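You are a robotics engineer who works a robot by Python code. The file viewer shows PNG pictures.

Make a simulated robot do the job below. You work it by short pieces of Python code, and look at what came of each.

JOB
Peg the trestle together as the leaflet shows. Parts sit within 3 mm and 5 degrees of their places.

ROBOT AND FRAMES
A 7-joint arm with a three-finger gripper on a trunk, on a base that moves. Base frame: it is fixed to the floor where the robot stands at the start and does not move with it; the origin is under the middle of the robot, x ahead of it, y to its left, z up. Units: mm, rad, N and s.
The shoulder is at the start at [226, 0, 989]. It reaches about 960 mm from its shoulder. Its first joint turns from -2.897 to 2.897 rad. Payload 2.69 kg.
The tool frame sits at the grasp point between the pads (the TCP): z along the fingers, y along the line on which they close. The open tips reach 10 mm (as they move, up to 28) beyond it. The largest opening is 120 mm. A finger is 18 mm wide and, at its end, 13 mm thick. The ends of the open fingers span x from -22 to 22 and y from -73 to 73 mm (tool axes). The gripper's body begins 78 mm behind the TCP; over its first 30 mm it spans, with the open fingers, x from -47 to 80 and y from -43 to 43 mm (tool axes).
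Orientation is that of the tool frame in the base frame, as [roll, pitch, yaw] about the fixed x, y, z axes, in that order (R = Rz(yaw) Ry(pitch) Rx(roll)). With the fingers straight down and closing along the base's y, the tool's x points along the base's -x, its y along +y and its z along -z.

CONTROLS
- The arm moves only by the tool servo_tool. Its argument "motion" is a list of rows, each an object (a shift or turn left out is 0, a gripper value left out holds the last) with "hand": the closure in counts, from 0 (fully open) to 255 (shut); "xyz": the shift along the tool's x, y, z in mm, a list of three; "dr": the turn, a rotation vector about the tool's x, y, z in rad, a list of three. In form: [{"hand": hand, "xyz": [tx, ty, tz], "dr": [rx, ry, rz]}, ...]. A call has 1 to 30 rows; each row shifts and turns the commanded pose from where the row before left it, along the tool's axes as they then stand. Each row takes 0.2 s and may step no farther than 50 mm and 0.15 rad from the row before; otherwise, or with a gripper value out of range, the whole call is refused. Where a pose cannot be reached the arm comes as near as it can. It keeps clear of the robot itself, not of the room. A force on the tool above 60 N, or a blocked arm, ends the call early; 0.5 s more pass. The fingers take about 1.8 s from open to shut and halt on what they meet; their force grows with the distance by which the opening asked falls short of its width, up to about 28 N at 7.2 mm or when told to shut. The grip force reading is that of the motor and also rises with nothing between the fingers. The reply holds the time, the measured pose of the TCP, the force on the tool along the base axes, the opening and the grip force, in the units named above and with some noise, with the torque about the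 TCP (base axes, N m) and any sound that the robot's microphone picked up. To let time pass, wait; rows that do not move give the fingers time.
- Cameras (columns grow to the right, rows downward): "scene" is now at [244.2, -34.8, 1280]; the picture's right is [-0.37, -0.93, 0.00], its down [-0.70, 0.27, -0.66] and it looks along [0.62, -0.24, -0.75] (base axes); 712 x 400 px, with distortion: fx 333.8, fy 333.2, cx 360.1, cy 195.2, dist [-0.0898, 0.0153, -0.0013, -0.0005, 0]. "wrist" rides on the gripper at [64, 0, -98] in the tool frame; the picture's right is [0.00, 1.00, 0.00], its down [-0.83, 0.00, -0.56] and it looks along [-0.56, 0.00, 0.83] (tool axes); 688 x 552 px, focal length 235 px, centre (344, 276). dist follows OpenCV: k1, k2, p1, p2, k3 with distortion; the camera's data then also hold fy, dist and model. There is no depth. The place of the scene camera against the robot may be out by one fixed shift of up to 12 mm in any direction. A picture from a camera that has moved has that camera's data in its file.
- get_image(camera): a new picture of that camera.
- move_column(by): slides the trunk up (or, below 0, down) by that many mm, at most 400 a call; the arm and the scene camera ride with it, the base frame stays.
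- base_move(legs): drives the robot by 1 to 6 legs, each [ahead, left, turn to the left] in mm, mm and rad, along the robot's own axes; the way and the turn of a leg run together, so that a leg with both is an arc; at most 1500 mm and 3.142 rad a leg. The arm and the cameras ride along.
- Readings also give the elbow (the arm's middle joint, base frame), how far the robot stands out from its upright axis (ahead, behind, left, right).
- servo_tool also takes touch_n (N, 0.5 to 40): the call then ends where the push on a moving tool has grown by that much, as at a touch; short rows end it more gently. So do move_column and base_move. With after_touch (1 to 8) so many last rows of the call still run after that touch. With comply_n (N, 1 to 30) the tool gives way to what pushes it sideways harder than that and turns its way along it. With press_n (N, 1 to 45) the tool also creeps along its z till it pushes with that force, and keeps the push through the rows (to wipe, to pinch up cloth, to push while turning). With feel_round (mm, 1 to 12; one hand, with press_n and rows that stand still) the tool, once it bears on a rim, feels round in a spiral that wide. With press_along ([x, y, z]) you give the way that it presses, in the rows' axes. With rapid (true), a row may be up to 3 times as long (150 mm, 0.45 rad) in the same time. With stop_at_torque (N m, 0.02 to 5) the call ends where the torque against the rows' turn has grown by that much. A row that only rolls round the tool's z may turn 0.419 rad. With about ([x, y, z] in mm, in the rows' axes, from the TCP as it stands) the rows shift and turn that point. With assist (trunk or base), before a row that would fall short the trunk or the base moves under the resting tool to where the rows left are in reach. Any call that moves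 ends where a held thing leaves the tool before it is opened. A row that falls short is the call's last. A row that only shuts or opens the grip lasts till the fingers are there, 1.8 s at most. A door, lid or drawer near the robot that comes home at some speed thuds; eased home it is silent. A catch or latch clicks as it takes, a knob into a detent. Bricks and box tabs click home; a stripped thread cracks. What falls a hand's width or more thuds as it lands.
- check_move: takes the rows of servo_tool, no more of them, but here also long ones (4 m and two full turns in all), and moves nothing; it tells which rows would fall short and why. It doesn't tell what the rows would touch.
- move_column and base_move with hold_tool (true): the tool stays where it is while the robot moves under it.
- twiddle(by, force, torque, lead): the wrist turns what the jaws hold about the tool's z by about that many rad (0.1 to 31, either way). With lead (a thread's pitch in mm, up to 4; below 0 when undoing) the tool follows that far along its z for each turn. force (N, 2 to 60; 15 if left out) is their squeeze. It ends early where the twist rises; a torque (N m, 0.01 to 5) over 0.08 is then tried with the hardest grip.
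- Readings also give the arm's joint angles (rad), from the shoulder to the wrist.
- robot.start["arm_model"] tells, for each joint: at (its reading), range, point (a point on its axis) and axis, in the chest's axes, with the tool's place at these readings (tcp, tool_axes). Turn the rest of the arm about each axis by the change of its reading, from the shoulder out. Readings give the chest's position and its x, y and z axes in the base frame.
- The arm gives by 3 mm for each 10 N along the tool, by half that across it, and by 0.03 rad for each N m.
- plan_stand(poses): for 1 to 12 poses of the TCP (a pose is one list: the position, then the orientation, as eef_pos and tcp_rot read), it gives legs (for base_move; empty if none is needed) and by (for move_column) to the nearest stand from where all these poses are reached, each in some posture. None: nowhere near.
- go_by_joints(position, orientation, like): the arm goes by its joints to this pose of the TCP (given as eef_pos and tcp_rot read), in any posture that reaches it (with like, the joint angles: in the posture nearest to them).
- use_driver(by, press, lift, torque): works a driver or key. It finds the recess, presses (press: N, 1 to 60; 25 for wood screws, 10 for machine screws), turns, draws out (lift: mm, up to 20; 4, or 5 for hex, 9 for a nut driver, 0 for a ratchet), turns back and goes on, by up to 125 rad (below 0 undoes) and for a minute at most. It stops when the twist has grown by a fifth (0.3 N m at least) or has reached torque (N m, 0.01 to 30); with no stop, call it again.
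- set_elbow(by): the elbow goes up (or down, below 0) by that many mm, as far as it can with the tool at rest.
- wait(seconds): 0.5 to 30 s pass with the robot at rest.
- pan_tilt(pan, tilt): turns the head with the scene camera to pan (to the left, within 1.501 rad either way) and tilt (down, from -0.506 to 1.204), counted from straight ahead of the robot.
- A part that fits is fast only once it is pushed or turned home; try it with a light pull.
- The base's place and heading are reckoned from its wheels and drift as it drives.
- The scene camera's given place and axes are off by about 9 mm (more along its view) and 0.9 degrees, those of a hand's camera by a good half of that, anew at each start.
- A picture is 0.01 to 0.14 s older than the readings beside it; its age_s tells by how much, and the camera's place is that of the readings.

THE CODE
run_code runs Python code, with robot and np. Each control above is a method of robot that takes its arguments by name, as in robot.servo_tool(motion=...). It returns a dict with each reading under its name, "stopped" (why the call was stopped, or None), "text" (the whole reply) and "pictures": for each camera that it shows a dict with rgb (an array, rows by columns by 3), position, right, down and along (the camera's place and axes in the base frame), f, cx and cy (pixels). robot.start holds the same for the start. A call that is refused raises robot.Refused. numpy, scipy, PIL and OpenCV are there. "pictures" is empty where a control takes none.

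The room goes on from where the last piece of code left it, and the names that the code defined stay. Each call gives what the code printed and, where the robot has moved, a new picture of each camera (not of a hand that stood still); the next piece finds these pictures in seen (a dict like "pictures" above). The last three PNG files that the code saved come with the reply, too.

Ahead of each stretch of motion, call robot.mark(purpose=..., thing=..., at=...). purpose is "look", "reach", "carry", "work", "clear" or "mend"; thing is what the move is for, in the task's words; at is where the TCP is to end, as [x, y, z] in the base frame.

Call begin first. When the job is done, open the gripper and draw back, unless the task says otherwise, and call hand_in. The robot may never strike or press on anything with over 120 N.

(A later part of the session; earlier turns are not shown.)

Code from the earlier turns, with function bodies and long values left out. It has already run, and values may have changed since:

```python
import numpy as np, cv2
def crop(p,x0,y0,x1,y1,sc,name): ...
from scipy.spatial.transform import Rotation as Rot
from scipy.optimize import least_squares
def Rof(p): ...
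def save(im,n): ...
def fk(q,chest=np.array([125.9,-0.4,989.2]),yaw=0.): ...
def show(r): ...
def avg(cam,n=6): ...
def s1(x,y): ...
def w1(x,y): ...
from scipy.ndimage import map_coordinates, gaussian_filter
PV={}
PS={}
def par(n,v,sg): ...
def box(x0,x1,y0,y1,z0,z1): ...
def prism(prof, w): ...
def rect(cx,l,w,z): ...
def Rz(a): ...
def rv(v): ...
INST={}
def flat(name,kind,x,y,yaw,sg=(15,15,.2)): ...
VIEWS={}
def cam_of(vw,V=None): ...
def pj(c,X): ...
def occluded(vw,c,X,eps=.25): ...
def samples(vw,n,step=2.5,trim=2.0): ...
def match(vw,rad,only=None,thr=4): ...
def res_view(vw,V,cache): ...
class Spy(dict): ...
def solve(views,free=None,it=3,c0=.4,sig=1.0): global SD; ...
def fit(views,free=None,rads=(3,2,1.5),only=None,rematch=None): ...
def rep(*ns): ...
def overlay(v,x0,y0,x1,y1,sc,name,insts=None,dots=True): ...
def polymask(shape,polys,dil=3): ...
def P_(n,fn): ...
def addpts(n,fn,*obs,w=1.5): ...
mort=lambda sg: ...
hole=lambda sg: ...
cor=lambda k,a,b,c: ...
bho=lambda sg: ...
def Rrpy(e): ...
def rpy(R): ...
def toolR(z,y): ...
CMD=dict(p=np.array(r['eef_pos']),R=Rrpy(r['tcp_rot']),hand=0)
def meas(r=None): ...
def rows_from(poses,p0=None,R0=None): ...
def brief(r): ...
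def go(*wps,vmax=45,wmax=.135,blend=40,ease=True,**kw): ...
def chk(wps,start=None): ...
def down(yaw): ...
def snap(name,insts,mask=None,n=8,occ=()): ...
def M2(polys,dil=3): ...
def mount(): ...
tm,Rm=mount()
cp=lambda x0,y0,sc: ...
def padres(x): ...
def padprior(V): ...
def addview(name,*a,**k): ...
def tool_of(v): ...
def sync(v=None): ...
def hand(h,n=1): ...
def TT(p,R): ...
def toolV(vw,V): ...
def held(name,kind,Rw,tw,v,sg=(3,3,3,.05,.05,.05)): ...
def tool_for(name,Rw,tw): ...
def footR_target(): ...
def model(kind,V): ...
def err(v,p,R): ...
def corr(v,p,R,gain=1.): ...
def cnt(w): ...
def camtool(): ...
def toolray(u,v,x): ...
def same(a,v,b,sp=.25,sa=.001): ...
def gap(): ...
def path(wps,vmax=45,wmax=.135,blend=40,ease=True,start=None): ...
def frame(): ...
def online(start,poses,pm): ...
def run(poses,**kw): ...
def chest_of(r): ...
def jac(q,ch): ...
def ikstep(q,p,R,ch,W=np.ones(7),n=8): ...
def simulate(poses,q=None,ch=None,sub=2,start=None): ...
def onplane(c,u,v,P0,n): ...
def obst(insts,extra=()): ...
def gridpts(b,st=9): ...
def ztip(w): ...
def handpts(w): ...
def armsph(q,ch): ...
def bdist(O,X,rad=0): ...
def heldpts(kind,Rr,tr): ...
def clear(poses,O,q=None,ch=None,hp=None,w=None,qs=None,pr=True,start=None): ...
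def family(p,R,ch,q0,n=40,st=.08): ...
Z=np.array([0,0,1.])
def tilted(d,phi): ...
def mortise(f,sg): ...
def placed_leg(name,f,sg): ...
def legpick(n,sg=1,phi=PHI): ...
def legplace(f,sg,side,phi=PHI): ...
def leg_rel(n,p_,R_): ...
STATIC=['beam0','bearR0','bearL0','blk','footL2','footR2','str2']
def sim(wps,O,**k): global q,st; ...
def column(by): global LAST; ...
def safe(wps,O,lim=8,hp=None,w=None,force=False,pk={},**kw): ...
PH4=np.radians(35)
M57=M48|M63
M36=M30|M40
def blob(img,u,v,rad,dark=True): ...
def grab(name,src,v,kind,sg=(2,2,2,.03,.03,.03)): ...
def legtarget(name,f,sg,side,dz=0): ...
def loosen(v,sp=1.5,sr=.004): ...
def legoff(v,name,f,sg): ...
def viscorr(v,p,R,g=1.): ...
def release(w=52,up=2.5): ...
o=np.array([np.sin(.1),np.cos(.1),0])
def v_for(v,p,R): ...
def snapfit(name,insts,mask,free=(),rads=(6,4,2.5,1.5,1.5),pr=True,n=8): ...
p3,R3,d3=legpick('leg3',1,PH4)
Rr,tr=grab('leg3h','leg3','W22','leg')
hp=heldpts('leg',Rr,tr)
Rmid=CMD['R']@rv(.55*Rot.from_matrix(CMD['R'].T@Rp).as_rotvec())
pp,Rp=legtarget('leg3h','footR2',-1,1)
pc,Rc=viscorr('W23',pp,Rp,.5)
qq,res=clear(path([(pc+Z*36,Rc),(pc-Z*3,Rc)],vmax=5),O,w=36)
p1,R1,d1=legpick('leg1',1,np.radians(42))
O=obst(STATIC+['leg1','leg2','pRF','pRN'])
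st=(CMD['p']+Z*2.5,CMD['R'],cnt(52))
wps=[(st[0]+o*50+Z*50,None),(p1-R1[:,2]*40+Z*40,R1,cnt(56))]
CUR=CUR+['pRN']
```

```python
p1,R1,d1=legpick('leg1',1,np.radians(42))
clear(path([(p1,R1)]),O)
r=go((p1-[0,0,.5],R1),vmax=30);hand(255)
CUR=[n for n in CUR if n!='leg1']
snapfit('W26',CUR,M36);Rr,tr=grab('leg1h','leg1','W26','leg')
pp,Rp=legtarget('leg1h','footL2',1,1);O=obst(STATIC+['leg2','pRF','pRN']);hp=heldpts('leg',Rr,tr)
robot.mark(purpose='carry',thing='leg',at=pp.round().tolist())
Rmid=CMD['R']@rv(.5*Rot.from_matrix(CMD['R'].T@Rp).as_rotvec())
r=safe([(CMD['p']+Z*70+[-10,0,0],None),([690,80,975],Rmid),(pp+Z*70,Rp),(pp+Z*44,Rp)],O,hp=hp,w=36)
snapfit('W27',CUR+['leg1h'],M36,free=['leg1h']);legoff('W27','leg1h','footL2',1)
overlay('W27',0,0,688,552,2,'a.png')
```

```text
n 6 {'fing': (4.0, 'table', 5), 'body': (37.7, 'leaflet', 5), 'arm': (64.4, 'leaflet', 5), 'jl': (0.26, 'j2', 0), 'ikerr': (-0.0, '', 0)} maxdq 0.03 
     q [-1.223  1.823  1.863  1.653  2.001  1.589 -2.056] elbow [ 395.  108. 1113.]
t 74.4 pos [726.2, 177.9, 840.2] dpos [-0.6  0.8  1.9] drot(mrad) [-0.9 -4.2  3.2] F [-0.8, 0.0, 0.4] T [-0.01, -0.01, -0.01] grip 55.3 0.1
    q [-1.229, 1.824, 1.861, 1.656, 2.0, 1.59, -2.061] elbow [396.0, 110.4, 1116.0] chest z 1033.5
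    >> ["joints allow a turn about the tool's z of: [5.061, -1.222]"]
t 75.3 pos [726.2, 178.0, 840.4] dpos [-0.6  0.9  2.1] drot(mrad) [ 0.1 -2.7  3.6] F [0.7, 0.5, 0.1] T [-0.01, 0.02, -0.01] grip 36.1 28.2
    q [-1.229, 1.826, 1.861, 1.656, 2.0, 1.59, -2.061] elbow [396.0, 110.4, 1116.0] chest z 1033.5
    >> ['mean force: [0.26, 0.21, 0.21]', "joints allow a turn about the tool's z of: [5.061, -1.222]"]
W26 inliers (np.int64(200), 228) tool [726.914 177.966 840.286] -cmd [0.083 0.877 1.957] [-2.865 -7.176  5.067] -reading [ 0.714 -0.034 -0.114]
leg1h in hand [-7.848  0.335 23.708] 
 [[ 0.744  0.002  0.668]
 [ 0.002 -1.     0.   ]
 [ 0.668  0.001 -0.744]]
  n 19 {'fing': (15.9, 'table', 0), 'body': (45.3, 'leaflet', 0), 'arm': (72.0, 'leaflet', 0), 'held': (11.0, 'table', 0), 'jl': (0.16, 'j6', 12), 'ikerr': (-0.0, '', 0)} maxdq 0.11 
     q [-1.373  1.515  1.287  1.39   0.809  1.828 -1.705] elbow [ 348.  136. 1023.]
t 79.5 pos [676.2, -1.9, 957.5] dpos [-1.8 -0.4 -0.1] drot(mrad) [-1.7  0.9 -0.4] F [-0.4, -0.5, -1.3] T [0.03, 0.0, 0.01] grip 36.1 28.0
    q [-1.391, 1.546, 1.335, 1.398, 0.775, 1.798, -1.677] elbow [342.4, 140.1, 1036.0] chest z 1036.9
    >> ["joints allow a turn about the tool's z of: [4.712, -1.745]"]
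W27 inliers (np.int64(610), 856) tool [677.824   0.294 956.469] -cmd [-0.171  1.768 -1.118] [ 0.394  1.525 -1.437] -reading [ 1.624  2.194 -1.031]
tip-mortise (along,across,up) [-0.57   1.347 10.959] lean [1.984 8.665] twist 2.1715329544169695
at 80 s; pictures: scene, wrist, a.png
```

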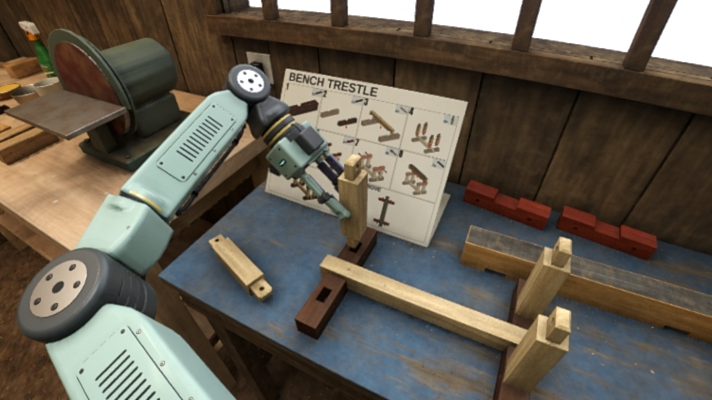

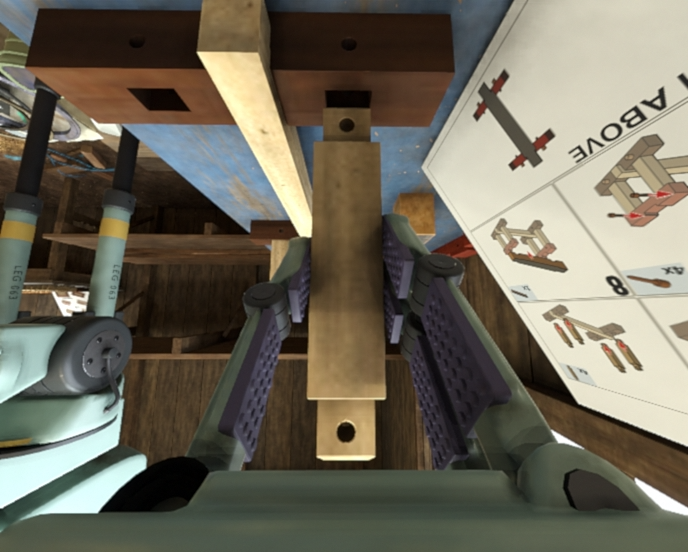

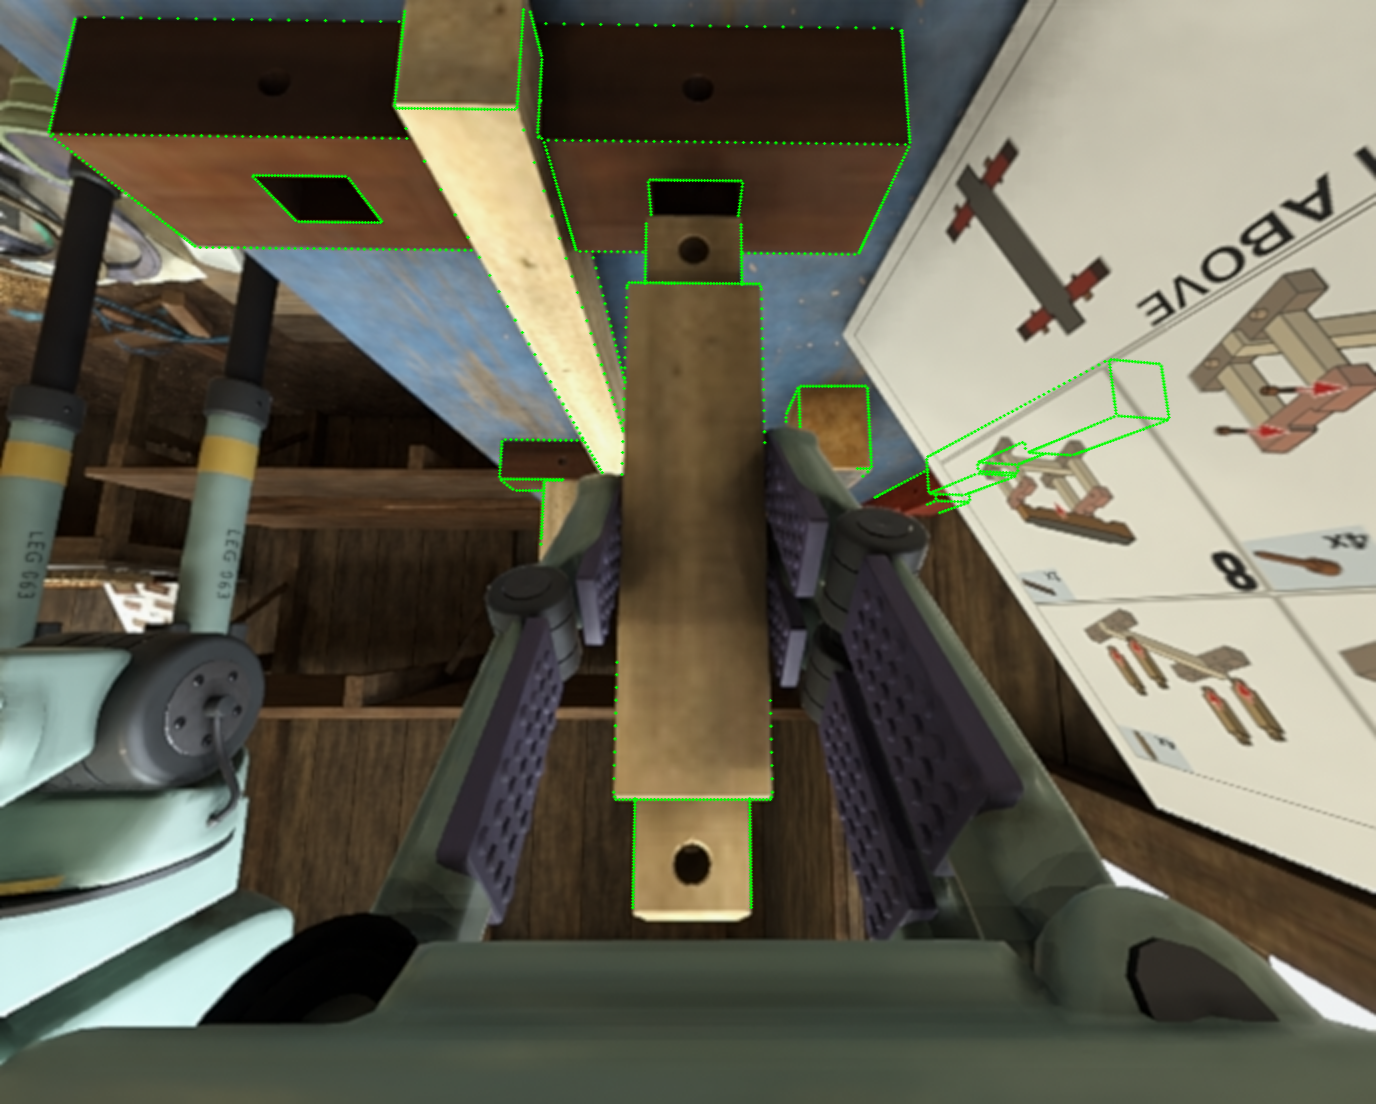

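```python
pc,Rc=viscorr('W27',pp,Rp,.85)
robot.mark(purpose='work',thing='leg',at=pp.round().tolist())
r=go((pc+Z*37,Rc),(pc-Z*3,Rc),vmax=5,blend=3,ease=False,touch_n=15)
VIS=[n for n in CUR if n not in('bearL0','bearR0')]
snapfit('W28',VIS+['leg1h'],M36,free=['leg1h']);legoff('W28','leg1h','footL2',1)
```

```text
arm error [-0.171  1.768 -1.118] [ 0.394  1.525 -1.437]
t 81.8 pos [678.0, -3.4, 915.5] dpos [-0.1 -0.4  4. ] drot(mrad) [-0.5  0.8 -0.1] F [0.8, -0.5, 6.3] T [0.01, 0.12, -0.04] grip 36.1 28.1
    q [-1.398, 1.489, 1.382, 1.415, 0.826, 1.759, -1.635] elbow [340.1, 135.7, 1013.4] chest z 1037.1
    >> ["joints allow a turn about the tool's z of: [4.712, -1.745]"]
W28 inliers (np.int64(502), 693) tool [678.612  -1.7   913.851] -cmd [0.472 1.277 2.313] [-1.231  1.26  -2.46 ] -reading [ 0.612  1.7   -1.649]
tip-mortise (along,across,up) [  0.666  -0.753 -31.561] lean [0.026 9.602] twist -3.1537332349690494
at 82 s; pictures: scene, wrist
```

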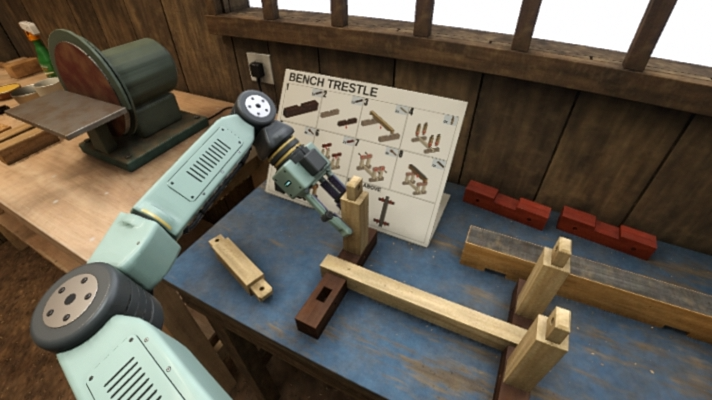

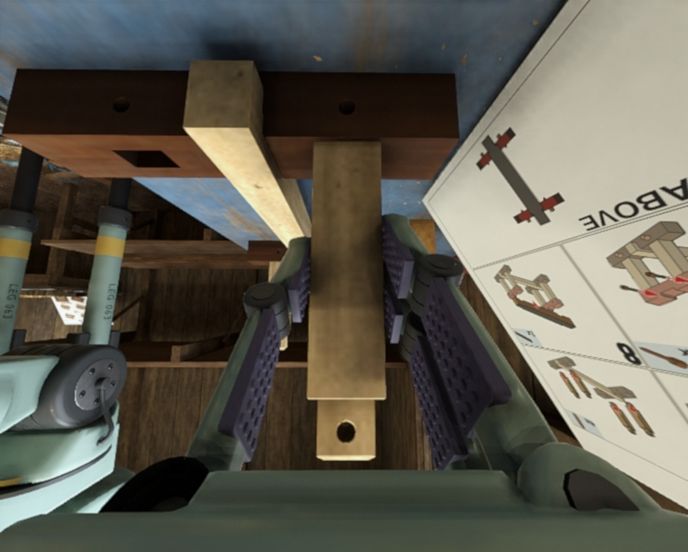

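```python
p2,R2,d2=legpick('leg2',1,np.radians(42));O=obst(STATIC+['leg2','pRF','pRN','pLF'])
st=(CMD['p']+Z*2.5,CMD['R'],cnt(52))
Rmid=CMD['R']@rv(.45*Rot.from_matrix(CMD['R'].T@R2).as_rotvec())
wps=[(st[0]+o*70+Z*15,None),([600,150,945],Rmid),(p2-R2[:,2]*40+Z*40,R2,cnt(56))]
qq,res=clear(path(wps,start=st,blend=40),O)
assert min(res['fing'][0],res['body'][0],res['arm'][0])>6
robot.mark(purpose='clear',thing='leg',at=wps[0][0].round().tolist())
release()
robot.mark(purpose='reach',thing='leg',at=p2.round().tolist())
r=safe(wps,O,lim=6,pk=dict(blend=40))
CUR=CUR+['pLF'];VIS=VIS+['pLF']
snapfit('W29',VIS,M57,free=['leg2']);print(PV['leg2'])
```

```text
n 18 {'fing': (7.9, 'pLF', 0), 'body': (54.1, 'pLF', 0), 'arm': (88.2, 'pLF', 0), 'jl': (0.11, 'j6', 2), 'ikerr': (-0.0, '', 0)} maxdq 0.15 
     q [-1.923  1.824  1.515  2.394  2.092  1.494 -1.707] elbow [ 156.  128. 1129.]
t 82.7 pos [678.0, -3.3, 915.5] dpos [-0.1 -0.3  1.5] drot(mrad) [-2.5  1.   0.9] F [0.2, 0.1, -0.4] T [0.01, -0.01, -0.01] grip 52.2 0.2
    q [-1.4, 1.489, 1.382, 1.415, 0.826, 1.759, -1.637] elbow [340.1, 135.7, 1013.4] chest z 1036.9
    >> ['mean force: [0.37, -0.19, 0.49]', "joints allow a turn about the tool's z of: [4.712, -1.745]"]
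  n 18 {'fing': (7.9, 'pLF', 0), 'body': (54.1, 'pLF', 0), 'arm': (88.2, 'pLF', 0), 'jl': (0.11, 'j6', 2), 'ikerr': (-0.0, '', 0)} maxdq 0.15 
     q [-1.924  1.823  1.514  2.395  2.091  1.495 -1.706] elbow [ 156.  128. 1129.]
t 86.6 pos [553.9, 143.2, 910.6] dpos [-0.5 -0.6  2. ] drot(mrad) [-0.5  1.5 -0.9] F [-0.1, -0.2, 0.2] T [0.02, -0.02, -0.01] grip 56.0 0.0
    q [-1.936, 1.89, 1.517, 2.395, 2.049, 1.447, -1.724] elbow [153.7, 119.5, 1147.7] chest z 1034.3
    >> ["joints allow a turn about the tool's z of: [0.175, -1.571]"]
W29 inliers (np.int64(268), 296) tool [553.659 143.757 910.545] -cmd [-0.764 -0.025  1.991] [1.708 3.117 1.233] -reading [-0.241  0.557 -0.055]
[568.728 178.011   1.159]
at 87 s; pictures: scene, wrist
```

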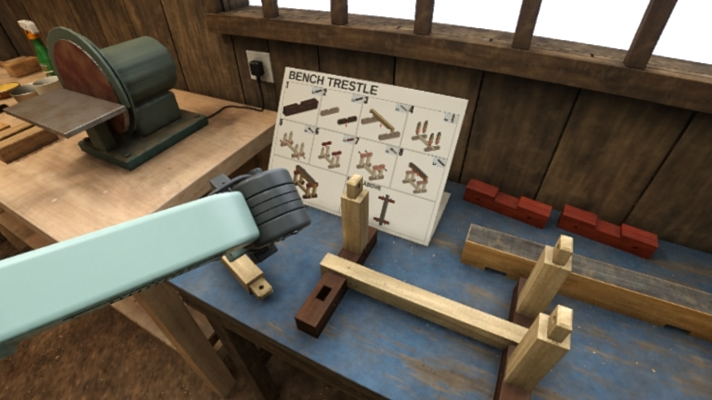

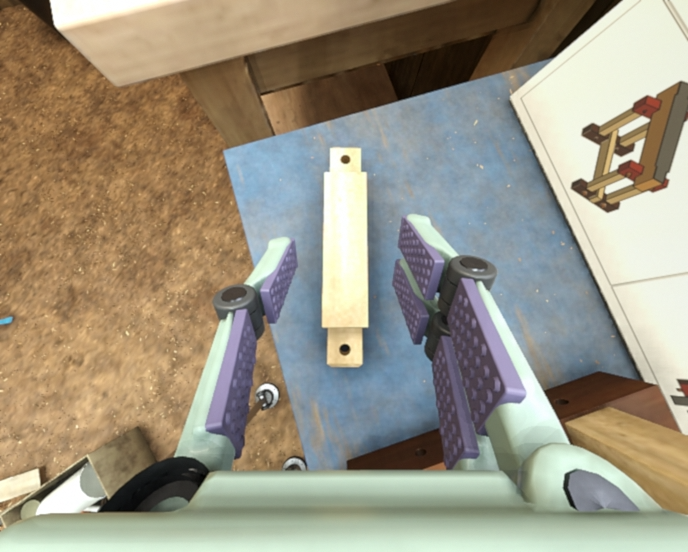

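```python
p2,R2,d2=legpick('leg2',1,np.radians(42))
clear(path([(p2,R2)]),O)
r=go((p2-[0,0,1.],R2),vmax=30);hand(255)
CUR=[n for n in CUR if n!='leg2'];VIS=[n for n in VIS if n!='leg2']
snap('W30',[],M36);PV['v_W30'][:]=PV['v_W29'];Rr,tr=grab('leg2h','leg2','W30','leg')
pp,Rp=legtarget('leg2h','footL2',-1,1);O=obst(STATIC+['pLF','pRF','pRN']);hp=heldpts('leg',Rr,tr)
robot.mark(purpose='carry',thing='leg',at=pp.round().tolist())
Rmid=CMD['R']@rv(.5*Rot.from_matrix(CMD['R'].T@Rp).as_rotvec())
r=safe([(CMD['p']+Z*70,None),([560,90,975],Rmid),(pp+Z*70,Rp),(pp+Z*44,Rp)],O,hp=hp,w=36)
snapfit('W31',VIS+['leg2h'],M36);legoff('W31','leg2h','footL2',-1)
overlay('W31',0,0,688,552,2,'a.png')
```

```text
n 6 {'fing': (4.0, 'table', 5), 'body': (41.2, 'leg2', 5), 'arm': (75.5, 'leg2', 5), 'jl': (0.18, 'j4', 0), 'ikerr': (-0.0, '', 0)} maxdq 0.07 
     q [-1.881  1.792  1.733  2.329  2.268  1.38  -1.761] elbow [ 170.  134. 1108.]
t 88.1 pos [562.3, 167.1, 837.7] dpos [-2.1 -1.1 -0.1] drot(mrad) [-2.   3.   0.3] F [0.5, -0.2, 0.0] T [0.01, 0.02, 0.01] grip 56.0 0.0
    q [-1.885, 1.787, 1.726, 2.332, 2.264, 1.389, -1.756] elbow [170.6, 133.6, 1102.8] chest z 1034.3
    >> ["joints allow a turn about the tool's z of: [0.524, -2.094]"]
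t 89.1 pos [562.4, 167.1, 837.8] dpos [-2.  -1.1 -0. ] drot(mrad) [-2.6  1.6 -1. ] F [0.9, -0.1, 0.2] T [0.03, -0.03, 0.02] grip 35.8 27.7
    q [-1.885, 1.785, 1.726, 2.332, 2.264, 1.389, -1.756] elbow [170.6, 133.6, 1102.8] chest z 1034.3
    >> ['mean force: [0.05, -0.04, 0.05]', "joints allow a turn about the tool's z of: [0.524, -2.094]"]
leg2h in hand [-6.218  0.371 23.27 ] 
 [[ 0.747 -0.001  0.665]
 [-0.001 -1.    -0.001]
 [ 0.665  0.    -0.747]]
  n 19 {'fing': (15.7, 'table', 0), 'body': (65.0, 'footL2', 0), 'arm': (90.1, 'footL2', 0), 'held': (11.9, 'table', 0), 'jl': (0.23, 'j6', 12), 'ikerr': (-0.0, '', 0)} maxdq 0.18 
     q [-1.73   1.604  1.395  1.722  0.653  1.758 -1.63 ] elbow [ 221.  149. 1053.]
t 93.2 pos [558.5, 7.5, 959.3] dpos [ 0.1 -1.7  0.9] drot(mrad) [ 1.9 -1.9 -2.9] F [0.2, 0.7, -1.7] T [0.05, 0.02, -0.03] grip 35.8 27.2
    q [-1.735, 1.621, 1.405, 1.726, 0.642, 1.749, -1.62] elbow [220.4, 149.5, 1059.0] chest z 1033.5
    >> ["joints allow a turn about the tool's z of: [4.887, -1.396]"]
W31 inliers (np.int64(535), 875) tool [557.898  10.172 957.925] -cmd [-0.528  0.967 -0.498] [ 3.959 -4.503 -1.875] -reading [-0.602  2.672 -1.375]
tip-mortise (along,across,up) [-0.222  1.382 11.411] lean [-4.088 -4.387] twist 1.8663091602912216
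at 93 s; pictures: scene, wrist, a.png
```

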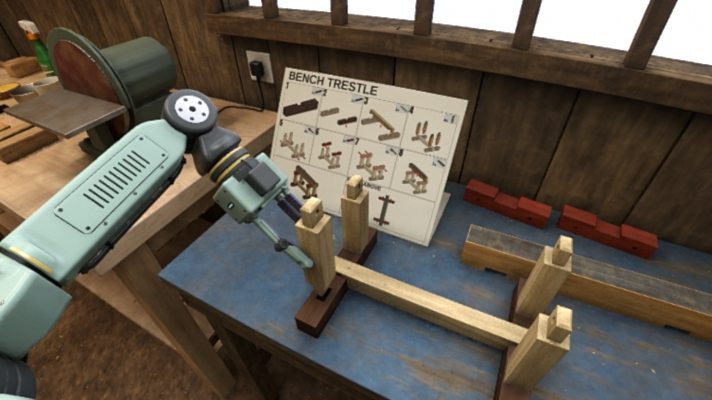

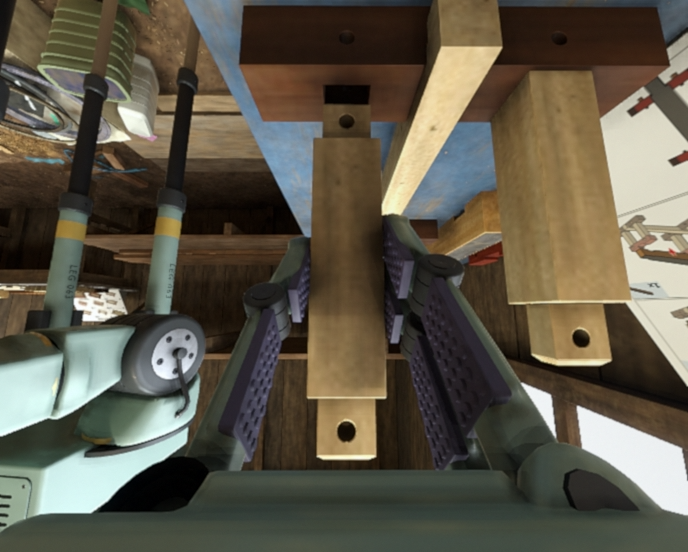

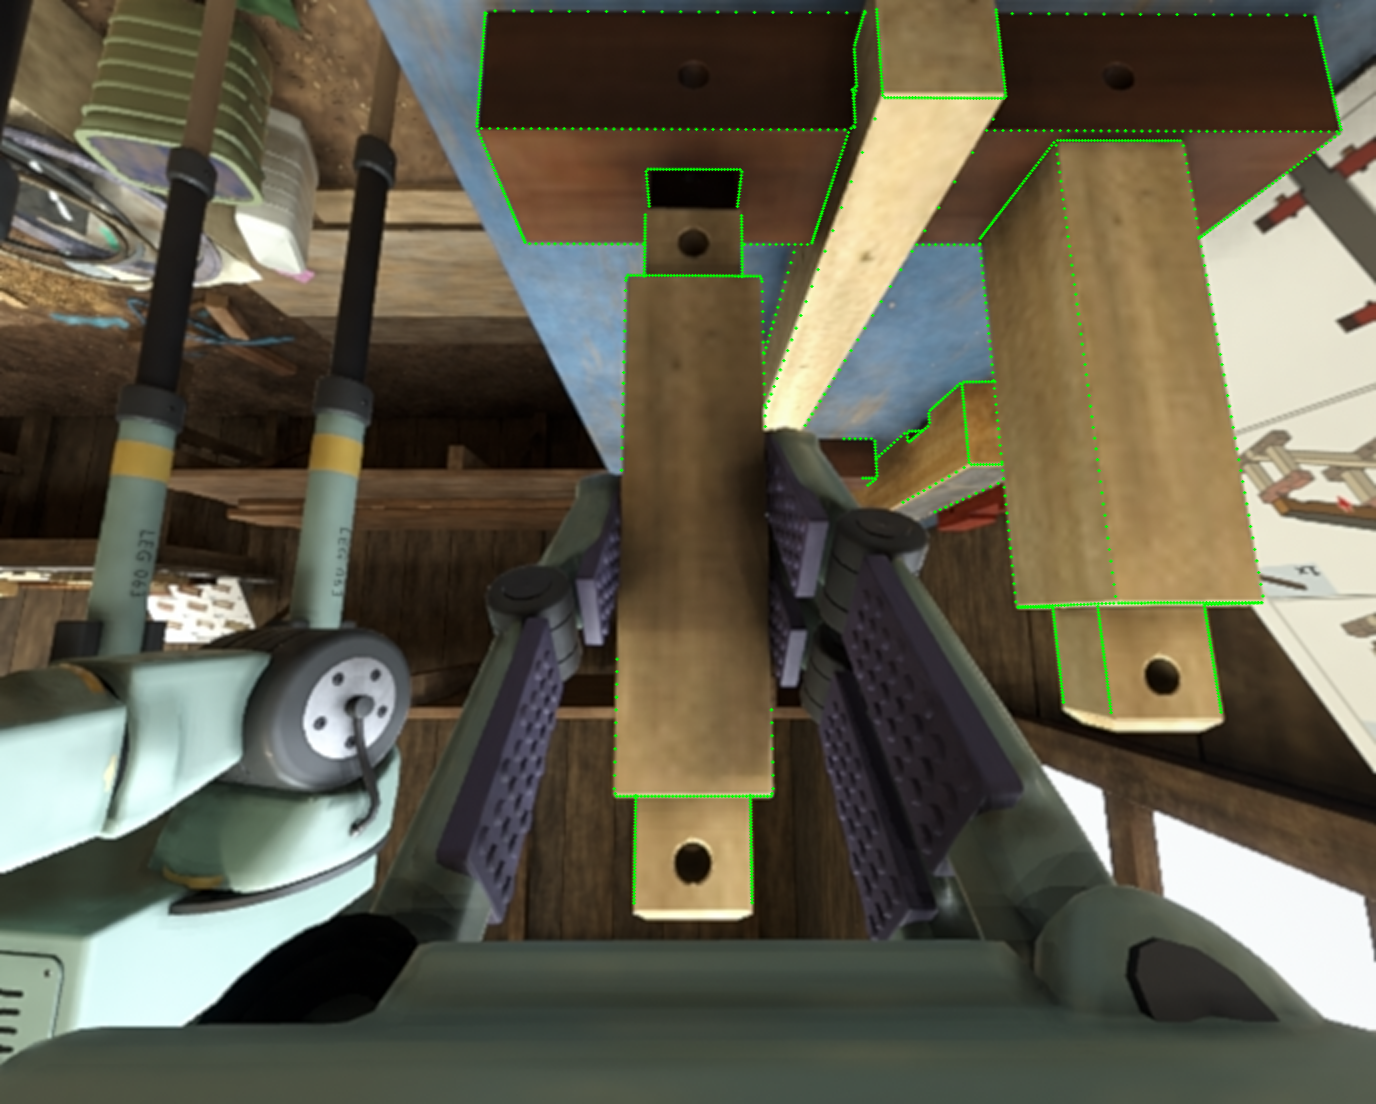

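```python
pc,Rc=viscorr('W31',pp,Rp,.8)
robot.mark(purpose='work',thing='leg',at=pp.round().tolist())
r=go((pc+Z*37,Rc),(pc-Z*3,Rc),vmax=5,blend=3,ease=False,touch_n=15)
snapfit('W32',VIS+['leg2h'],M36);legoff('W32','leg2h','footL2',-1)
c=cam_of(VIEWS['W32']);R_,t_=INST['footL2'][1](PV)
for sg in(-1,1):
    u,v=pj(c,np.array([t_+R_@[sg*60,20,21.3]]))[0];b=blob(VIEWS['W32']['p']['rgb'],u,v,13)
    print((u,v),b,R_.T@(onplane(c,b[0],b[1],t_+R_@[0,20,0],R_[:,1])-t_))
im=VIEWS['W32']['p']['rgb'];crop((255*(im/255.)**.5).astype(np.uint8),230,50,620,190,3.6,'a.png')
```

```text
arm error [-0.528  0.967 -0.498] [ 3.959 -4.503 -1.875]
t 95.5 pos [558.7, 6.8, 915.4] dpos [-0.1 -1.6  3.6] drot(mrad) [ 2.2 -4.6 -2.2] F [3.9, 0.5, 8.8] T [0.02, -0.12, 0.09] grip 35.8 27.4
    q [-1.744, 1.566, 1.47, 1.749, 0.71, 1.709, -1.581] elbow [215.9, 150.0, 1036.2] chest z 1033.9
    >> ["joints allow a turn about the tool's z of: [4.712, -1.571]"]
W32 inliers (np.int64(479), 841) tool [558.01    8.303 914.601] -cmd [-0.839 -0.128  2.779] [ 7.217 -4.301 -2.107] -reading [-0.69   1.503 -0.799]
tip-mortise (along,across,up) [ -0.306  -0.497 -31.909] lean [-0.292 -4.1  ] twist 0.5996761726266236
(np.float64(347.1654211916841), np.float64(101.74668171498601)) (np.float64(347.6580725907384), np.float64(103.92478097622029), np.float64(159.79999999999998)) [-59.741  20.     22.597]
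(np.float64(572.9367420460876), np.float64(103.40690665693214)) (np.float64(573.6992326932799), np.float64(105.91262968156038), np.float64(138.29460181721004)) [60.199 20.    22.8  ]
at 96 s; pictures: scene, wrist, a.png
```

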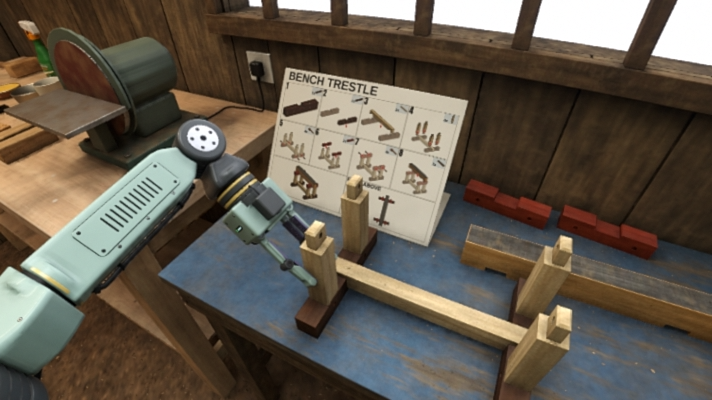

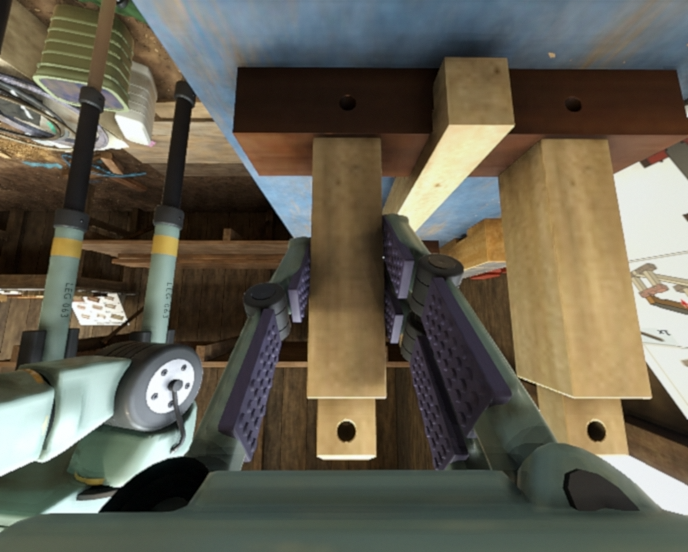

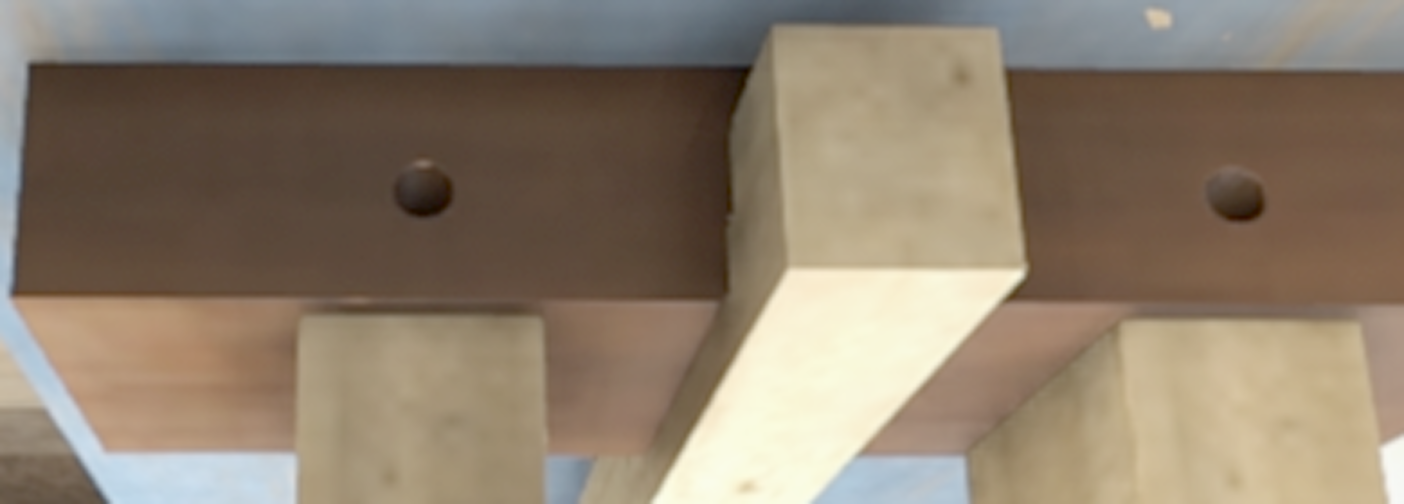

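```python
import time;t0=time.time()
for v in VIEWS:
    if VIEWS[v]['cam']=='wrist': PS['v_'+v][1][:]=[.8]*3+[.002]*3
VB=[v for v in VIEWS if v not in('W14','W15','W7','W8','W0','S0')]
for v in('W27',): 
    for n in('bearL0','bearR0'): VIEWS[v]['obs'].pop(n,None)
print(solve(VB,it=3));print(time.time()-t0)
rep('zt','cw','fw','foot','leg','str','beam','bear','block','blk','footL2','footR2','str2','beam0','bearL0','bearR0');print(camtool()[0])
for v in VB:
    if VIEWS[v]['cam']=='wrist': print(v,np.round(Rof(VIEWS[v]['p'])@PV['v_'+v][:3],1),end='; ')
```

```text
{'S1': (600, 0.11), 'W1': (849, 0.19), 'W2': (1157, 0.14), 'S2': (697, 0.12), 'W3': (1117, 0.14), 'W4': (931, 0.17), 'W5': (882, 0.14), 'W6': (1215, 0.15), 'S6': (501, 0.13), 'W9': (604, 0.14), 'W10': (896, 0.11), 'S10': (776, 0.11), 'W11': (778, 0.11), 'W12': (747, 0.09), 'W13': (434, 0.13), 'S13': (935, 0.1), 'W16': (299, 0.16), 'S16': (866, 0.1), 'W17': (552, 0.13), 'W18': (409, 0.13), 'W19': (1015, 0.2), 'W20': (850, 0.21), 'W21': (788, 0.11), 'W22': (397, 0.18), 'W23': (879, 0.15), 'W24': (731, 0.2), 'W25': (476, 0.12), 'W26': (392, 0.18), 'W27': (792, 0.14), 'W28': (693, 0.14), 'W29': (296, 0.16), 'W30': (158, 0.18), 'W31': (875, 0.18), 'W32': (841, 0.16)}
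6.574492454528809
zt [798.8455] +- [0.093]
cw [-2.0136, -3.7254, 7.3982, 0.0011, 0.0059, 0.0005] +- [0.1611, 0.1642, 0.1978, 0.0005, 0.0005, 0.0005]
fw [0.0017] +- [0.0007]
foot [239.4966, 39.9237, 39.3453, 30.9894, 13.9364, 28.8266, 16.6849] +- [0.1347, 0.0402, 0.0486, 0.0853, 0.1051, 0.0536, 0.0349]
leg [130.0533, 36.0299, 34.9319, 31.9988, 28.3005, 15.5633] +- [0.1055, 0.0403, 0.0596, 0.2, 0.0471, 0.088]
str [390.5408, 30.0753, 35.626, 41.6468, 13.8408] +- [0.1848, 0.0499, 0.0869, 0.4929, 0.7096]
beam [459.3617, 50.3873, 63.2195, 40.4244, 11.7136] +- [0.2621, 0.1024, 0.0681, 0.2704, 0.1031]
bear [189.9957, 39.9332, 39.2323, 50.7482, 9.9183] +- [0.2409, 0.0647, 0.0835, 0.0951, 0.0558]
block [140.529, 72.0018, 29.5042] +- [0.2783, 0.1416, 0.1383]
blk [471.0488, -677.8691, 1.4712] +- [0.2275, 0.2799, 0.0014]
footL2 [616.2205, -18.4823, -0.0989] +- [0.1282, 0.1099, 0.0008]
footR2 [583.6451, -336.8667, -0.0973] +- [0.1095, 0.1096, 0.0007]
str2 [600.1674, -177.831, 1.4693, 810.5491, 0.0002] +- [0.0899, 0.1176, 0.0004, 0.1233, 0.0004]
beam0 [743.0043, -453.9269, 1.4888] +- [0.1441, 0.1765, 0.0006]
bearL0 [932.3619, -300.4959, 1.3408] +- [0.2503, 0.3083, 0.0016]
bearR0 [911.9525, -516.8561, 1.3716] +- [0.2355, 0.2181, 0.0008]
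[ 62.319  -1.783 -90.875]
W1 [ 0.2 -0.2  0.5]; W2 [1.  0.2 0. ]; W3 [ 0.6 -0.9 -0.7]; W4 [ 0.1  0.1 -0.3]; W5 [-0.1  0.1 -0.3]; W6 [-0.5 -0.3  0.1]; W9 [-0.8  0.3 -0.6]; W10 [ 0.8 -0.1 -0.9]; W11 [ 0.1  0.3 -1. ]; W12 [ 0.2  0.4 -1. ]; W13 [-0.2 -0.1  0.8]; W16 [-1.2  0.8 -0.6]; W17 [-0.7 -1.1  0.4]; W18 [-0.9 -0.5 -0.1]; W19 [ 1.2  1.4 -1.7]; W20 [ 1.3  0.3 -0.5]; W21 [ 0.4 -0.4 -0. ]; W22 [-1.5 -0.6  0.6]; W23 [ 1.   0.4 -0.7]; W24 [-1.   0.3  0.5]; W25 [-0.3 -0.7 -0.6]; W26 [-0.5 -1.  -0.8]; W27 [-0.   0.9 -1.1]; W28 [-0.4 -0.   0.2]; W29 [-0.2 -0.3 -0.1]; W30 [-0. -0. -0.]; W31 [-0.8  1.7 -0.1]; W32 [-1.1 -0.2 -0. ];
at 96 s; pictures: none, as the robot has not moved
```

```python
PG=dict(rh=7.5,lh=16.,rs=4.,ls=46.,rf=1.8,rb=.6,ct=2.5,rt=2.6)
def pegprof(G):
    # x along the peg from the shoulder (0) to the tip; rows: x, r, nx, nr, part
    P=[]
    for a in np.linspace(.03,np.pi/2,22): P.append([-G['lh']+G['rf']*(1-np.cos(a)),G['rh']-G['rf']*(1-np.sin(a)),-np.cos(a),np.sin(a),0])
    for f in np.linspace(0,1,10)[1:-1]: P.append([(-G['lh']+G['rf'])*(1-f)-G['rb']*f,G['rh'],0,1,0])
    for a in np.linspace(0,np.pi/2-.03,22): P.append([-G['rb']*(1-np.sin(a)),G['rh']-G['rb']*(1-np.cos(a)),np.sin(a),np.cos(a),0])
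    for f in np.linspace(0,1,26)[1:]: P.append([(G['ls']-G['ct'])*f,G['rs'],0,1,1])
    b=np.arctan2(G['rs']-G['rt'],G['ct'])
    for a in np.linspace(0,b,8)[1:]: P.append([G['ls']-G['ct'],G['rs'],np.sin(a),np.cos(a),2])
    for a in np.linspace(b,np.pi/2-.03,14): P.append([G['ls'],G['rt'],np.sin(a),np.cos(a),2])
    return np.array(P)
def pegcontour(c,S,d,G):
    P=pegprof(G);C=c['position']-S;cx=C@d;ez=C-cx*d;cz=np.linalg.norm(ez);ez/=cz;ey=np.cross(ez,d)
    cs=(P[:,2]*(P[:,0]-cx)+P[:,3]*P[:,1])/(P[:,3]*cz);ok=np.abs(cs)<=1;cs=np.clip(cs,-1,1);sn=np.sqrt(1-cs**2)
    X=[];N=[]
    for sg in(1,-1):
        rad=cs[:,None]*ez+sg*sn[:,None]*ey;X.append(S+P[:,:1]*d+P[:,1:2]*rad);N.append(P[:,2:3]*d+P[:,3:4]*rad)
    return np.vstack(X),np.vstack(N),np.r_[ok,ok],np.r_[P[:,4],P[:,4]]
def inhead(c,X,S,d,G):
    uv=pj(c,X);Xh,_,ok,pt=pegcontour(c,S,d,G);h=cv2.convexHull(pj(c,Xh[ok&(pt==0)]).astype(np.float32))
    return np.array([cv2.pointPolygonTest(h,(float(a),float(b)),True)>-1.2 for a,b in uv])
def edgesearch(img,uv,nr,rad):
    ss=np.arange(-rad-1,rad+1.01,.25);tg=np.stack([nr[:,1],-nr[:,0]],1);pr=0
    for o_ in(-.7,0,.7):
        Q=uv[:,None]+nr[:,None]*ss[None,:,None]+tg[:,None]*o_
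        pr=pr+np.stack([map_coordinates(img[...,k],[Q[...,1],Q[...,0]],order=1,mode='nearest') for k in range(3)],-1)/3
    g=gaussian_filter(np.linalg.norm(pr[:,4:]-pr[:,:-4],axis=-1)/np.sqrt(3),(0,1.2),mode='nearest');s2=ss[2:-2]
    pk=np.zeros_like(g,bool);pk[:,1:-1]=(g[:,1:-1]>g[:,:-2])&(g[:,1:-1]>=g[:,2:])
    sc=np.where(pk,g*np.exp(-.5*(s2/(rad*.7))**2),0);j=np.clip(sc.argmax(1),1,len(s2)-2);i=np.arange(len(j))
    a,b,c_=g[i,j-1],g[i,j],g[i,j+1];return s2[j]+.25*np.clip(.5*(a-c_)/(a-2*b+c_-1e-9),-1,1),np.where(sc.max(1)>0,b,0)
def pegmatch(v,S,d,G,rad,xmax=1e9,others=(),mask=None):
    vw=VIEWS[v];c=cam_of(vw);X,N,ok,pt=pegcontour(c,S,d,G);uv=pj(c,X);nr=pj(c,X+N*.05)-uv;nr/=np.linalg.norm(nr,axis=1)[:,None]+1e-12
    ok&=((X-S)@d<xmax)&((pt==0)|~inhead(c,X,S,d,G));H,W=vw['img'].shape[:2]
    ok&=(uv[:,0]>4)&(uv[:,0]<W-5)&(uv[:,1]>4)&(uv[:,1]<H-5)
    for S2_,d2_ in others:
        if np.linalg.norm(S2_-c['position'])<np.linalg.norm(S-c['position'])+12: ok&=~inhead(c,X,S2_,d2_,G)
    m=vw['mask'] if mask is None else mask
    if m is not None: ok&=~m[np.clip(uv[:,1].astype(int),0,H-1),np.clip(uv[:,0].astype(int),0,W-1)]
    i=np.where(ok)[0]
    if len(i)==0: return None
    off,b=edgesearch(vw['img'],uv[i],nr[i],rad);k=b>3
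    dens=(np.linalg.norm(uv[i][:,None]-uv[i][None],axis=-1)<1.5).sum(1)
    return dict(v=v,i=i[k],uv=(uv[i]+nr[i]*off[:,None])[k],nr=nr[i][k],w=(np.clip(b/12,.3,1)/np.sqrt(dens))[k])
def pegres(m,S,d,G):
    c=cam_of(VIEWS[m['v']]);X=pegcontour(c,S,d,G)[0][m['i']];return ((pj(c,X)-m['uv'])*m['nr']).sum(1)*m['w']
def blockhole(k):
    R,t=INST['blk'][1](PV);return t+R@[(1.5-k%4)*36,20 if k<4 else -20,PV['block'][2]]
# each peg: offset of its axis at the block's top (2), lean (2); shared shoulder height
PEG={k:np.zeros(4) for k in range(8)};SH=[21.]
def pegpose(k,x=None,sh=None):
    x=PEG[k] if x is None else x;up=np.array([x[2],x[3],1.]);up/=np.linalg.norm(up);return blockhole(k)+[x[0],x[1],0]+up*(SH[0] if sh is None else sh),-up
def fitblock(views,ks,shape=True,rads=(3,2,1.5,1.5)):
    names=['rh','lh','rs','rf'] if shape else []
    for rad in rads:
        ms=[(k,pegmatch(v,*pegpose(k),PG,rad,SH[0]-3,[pegpose(j) for j in ks if j!=k])) for k in ks for v in views];ms=[m for m in ms if m[1] is not None and len(m[1]['i'])]
        def f(x):
            G=dict(PG);G.update(zip(names,x[4*len(ks)+1:]));X=x[:4*len(ks)].reshape(-1,4)
            return np.concatenate([pegres(m,*pegpose(k,X[ks.index(k)],x[4*len(ks)]),G) for k,m in ms]+[(X/[.8,.8,.04,.04]).ravel()*.3,[(x[4*len(ks)]-SH[0])*(.1 if shape else 2)]])
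        o_=least_squares(f,np.r_[np.concatenate([PEG[k] for k in ks]),SH[0],[PG[n] for n in names]],loss='cauchy',f_scale=max(.35,rad/4),max_nfev=6)
        for j,k in enumerate(ks): PEG[k]=o_.x[4*j:4*j+4]
        SH[0]=o_.x[4*len(ks)];PG.update(zip(names,o_.x[4*len(ks)+1:]))
def pegdraw(v,poses,x0,y0,x1,y1,sc,name,gam=1.,extra=()):
    vw=VIEWS[v];c=cam_of(vw);im=cv2.resize(np.ascontiguousarray((255*(vw['p']['rgb'][y0:y1,x0:x1]/255.)**gam).astype(np.uint8)),None,fx=sc,fy=sc,interpolation=cv2.INTER_CUBIC)
    to=lambda q:(int(((q[0]-x0+.5)*sc-.5)*8),int(((q[1]-y0+.5)*sc-.5)*8))
    for S,d in poses:
        X,N,ok,pt=pegcontour(c,S,d,PG);ok&=(pt==0)|~inhead(c,X,S,d,PG)
        for q in pj(c,X[ok]): cv2.circle(im,to(q),10,(0,255,0),-1,cv2.LINE_AA,3)
    for X in extra:
        for q in pj(c,X): cv2.circle(im,to(q),10,(0,255,255),-1,cv2.LINE_AA,3)
    save(im,name)
print([blockhole(k).round(1) for k in range(8)])
fitblock(['W1','W2','W21'],list(range(8)))
print(PG,SH);print(np.array([PEG[k] for k in range(8)]))
pegdraw('W2',[pegpose(k) for k in range(8)],0,90,210,230,7,'a.png');pegdraw('W21',[pegpose(k) for k in range(8)],480,230,650,360,8,'b.png')
```

```text
[array([ 456.5, -622.1,  828.4]), array([ 452.9, -658. ,  828.4]), array([ 449.4, -693.8,  828.4]), array([ 445.8, -729.6,  828.4]), array([ 496.3, -626.1,  828.4]), array([ 492.7, -661.9,  828.4]), array([ 489.2, -697.8,  828.4]), array([ 485.6, -733.6,  828.4])]
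{'rh': np.float64(7.838952297824212), 'lh': np.float64(16.12138623931952), 'rs': np.float64(3.7566631015228396), 'ls': 46.0, 'rf': np.float64(1.9858504721129133), 'rb': 0.6, 'ct': 2.5, 'rt': 2.6} [np.float64(23.879713086471728)]
[[ 0.212 -0.027 -0.004  0.011]
 [-0.03   0.471  0.004 -0.007]
 [ 0.099  0.237  0.001 -0.001]
 [-0.106  0.074  0.001  0.001]
 [ 0.523 -0.428 -0.017  0.02 ]
 [ 0.247  0.001 -0.007  0.007]
 [ 0.072  0.319 -0.001 -0.006]
 [ 0.109  0.257 -0.004 -0.002]]
at 96 s; pictures: a.png, b.png
```

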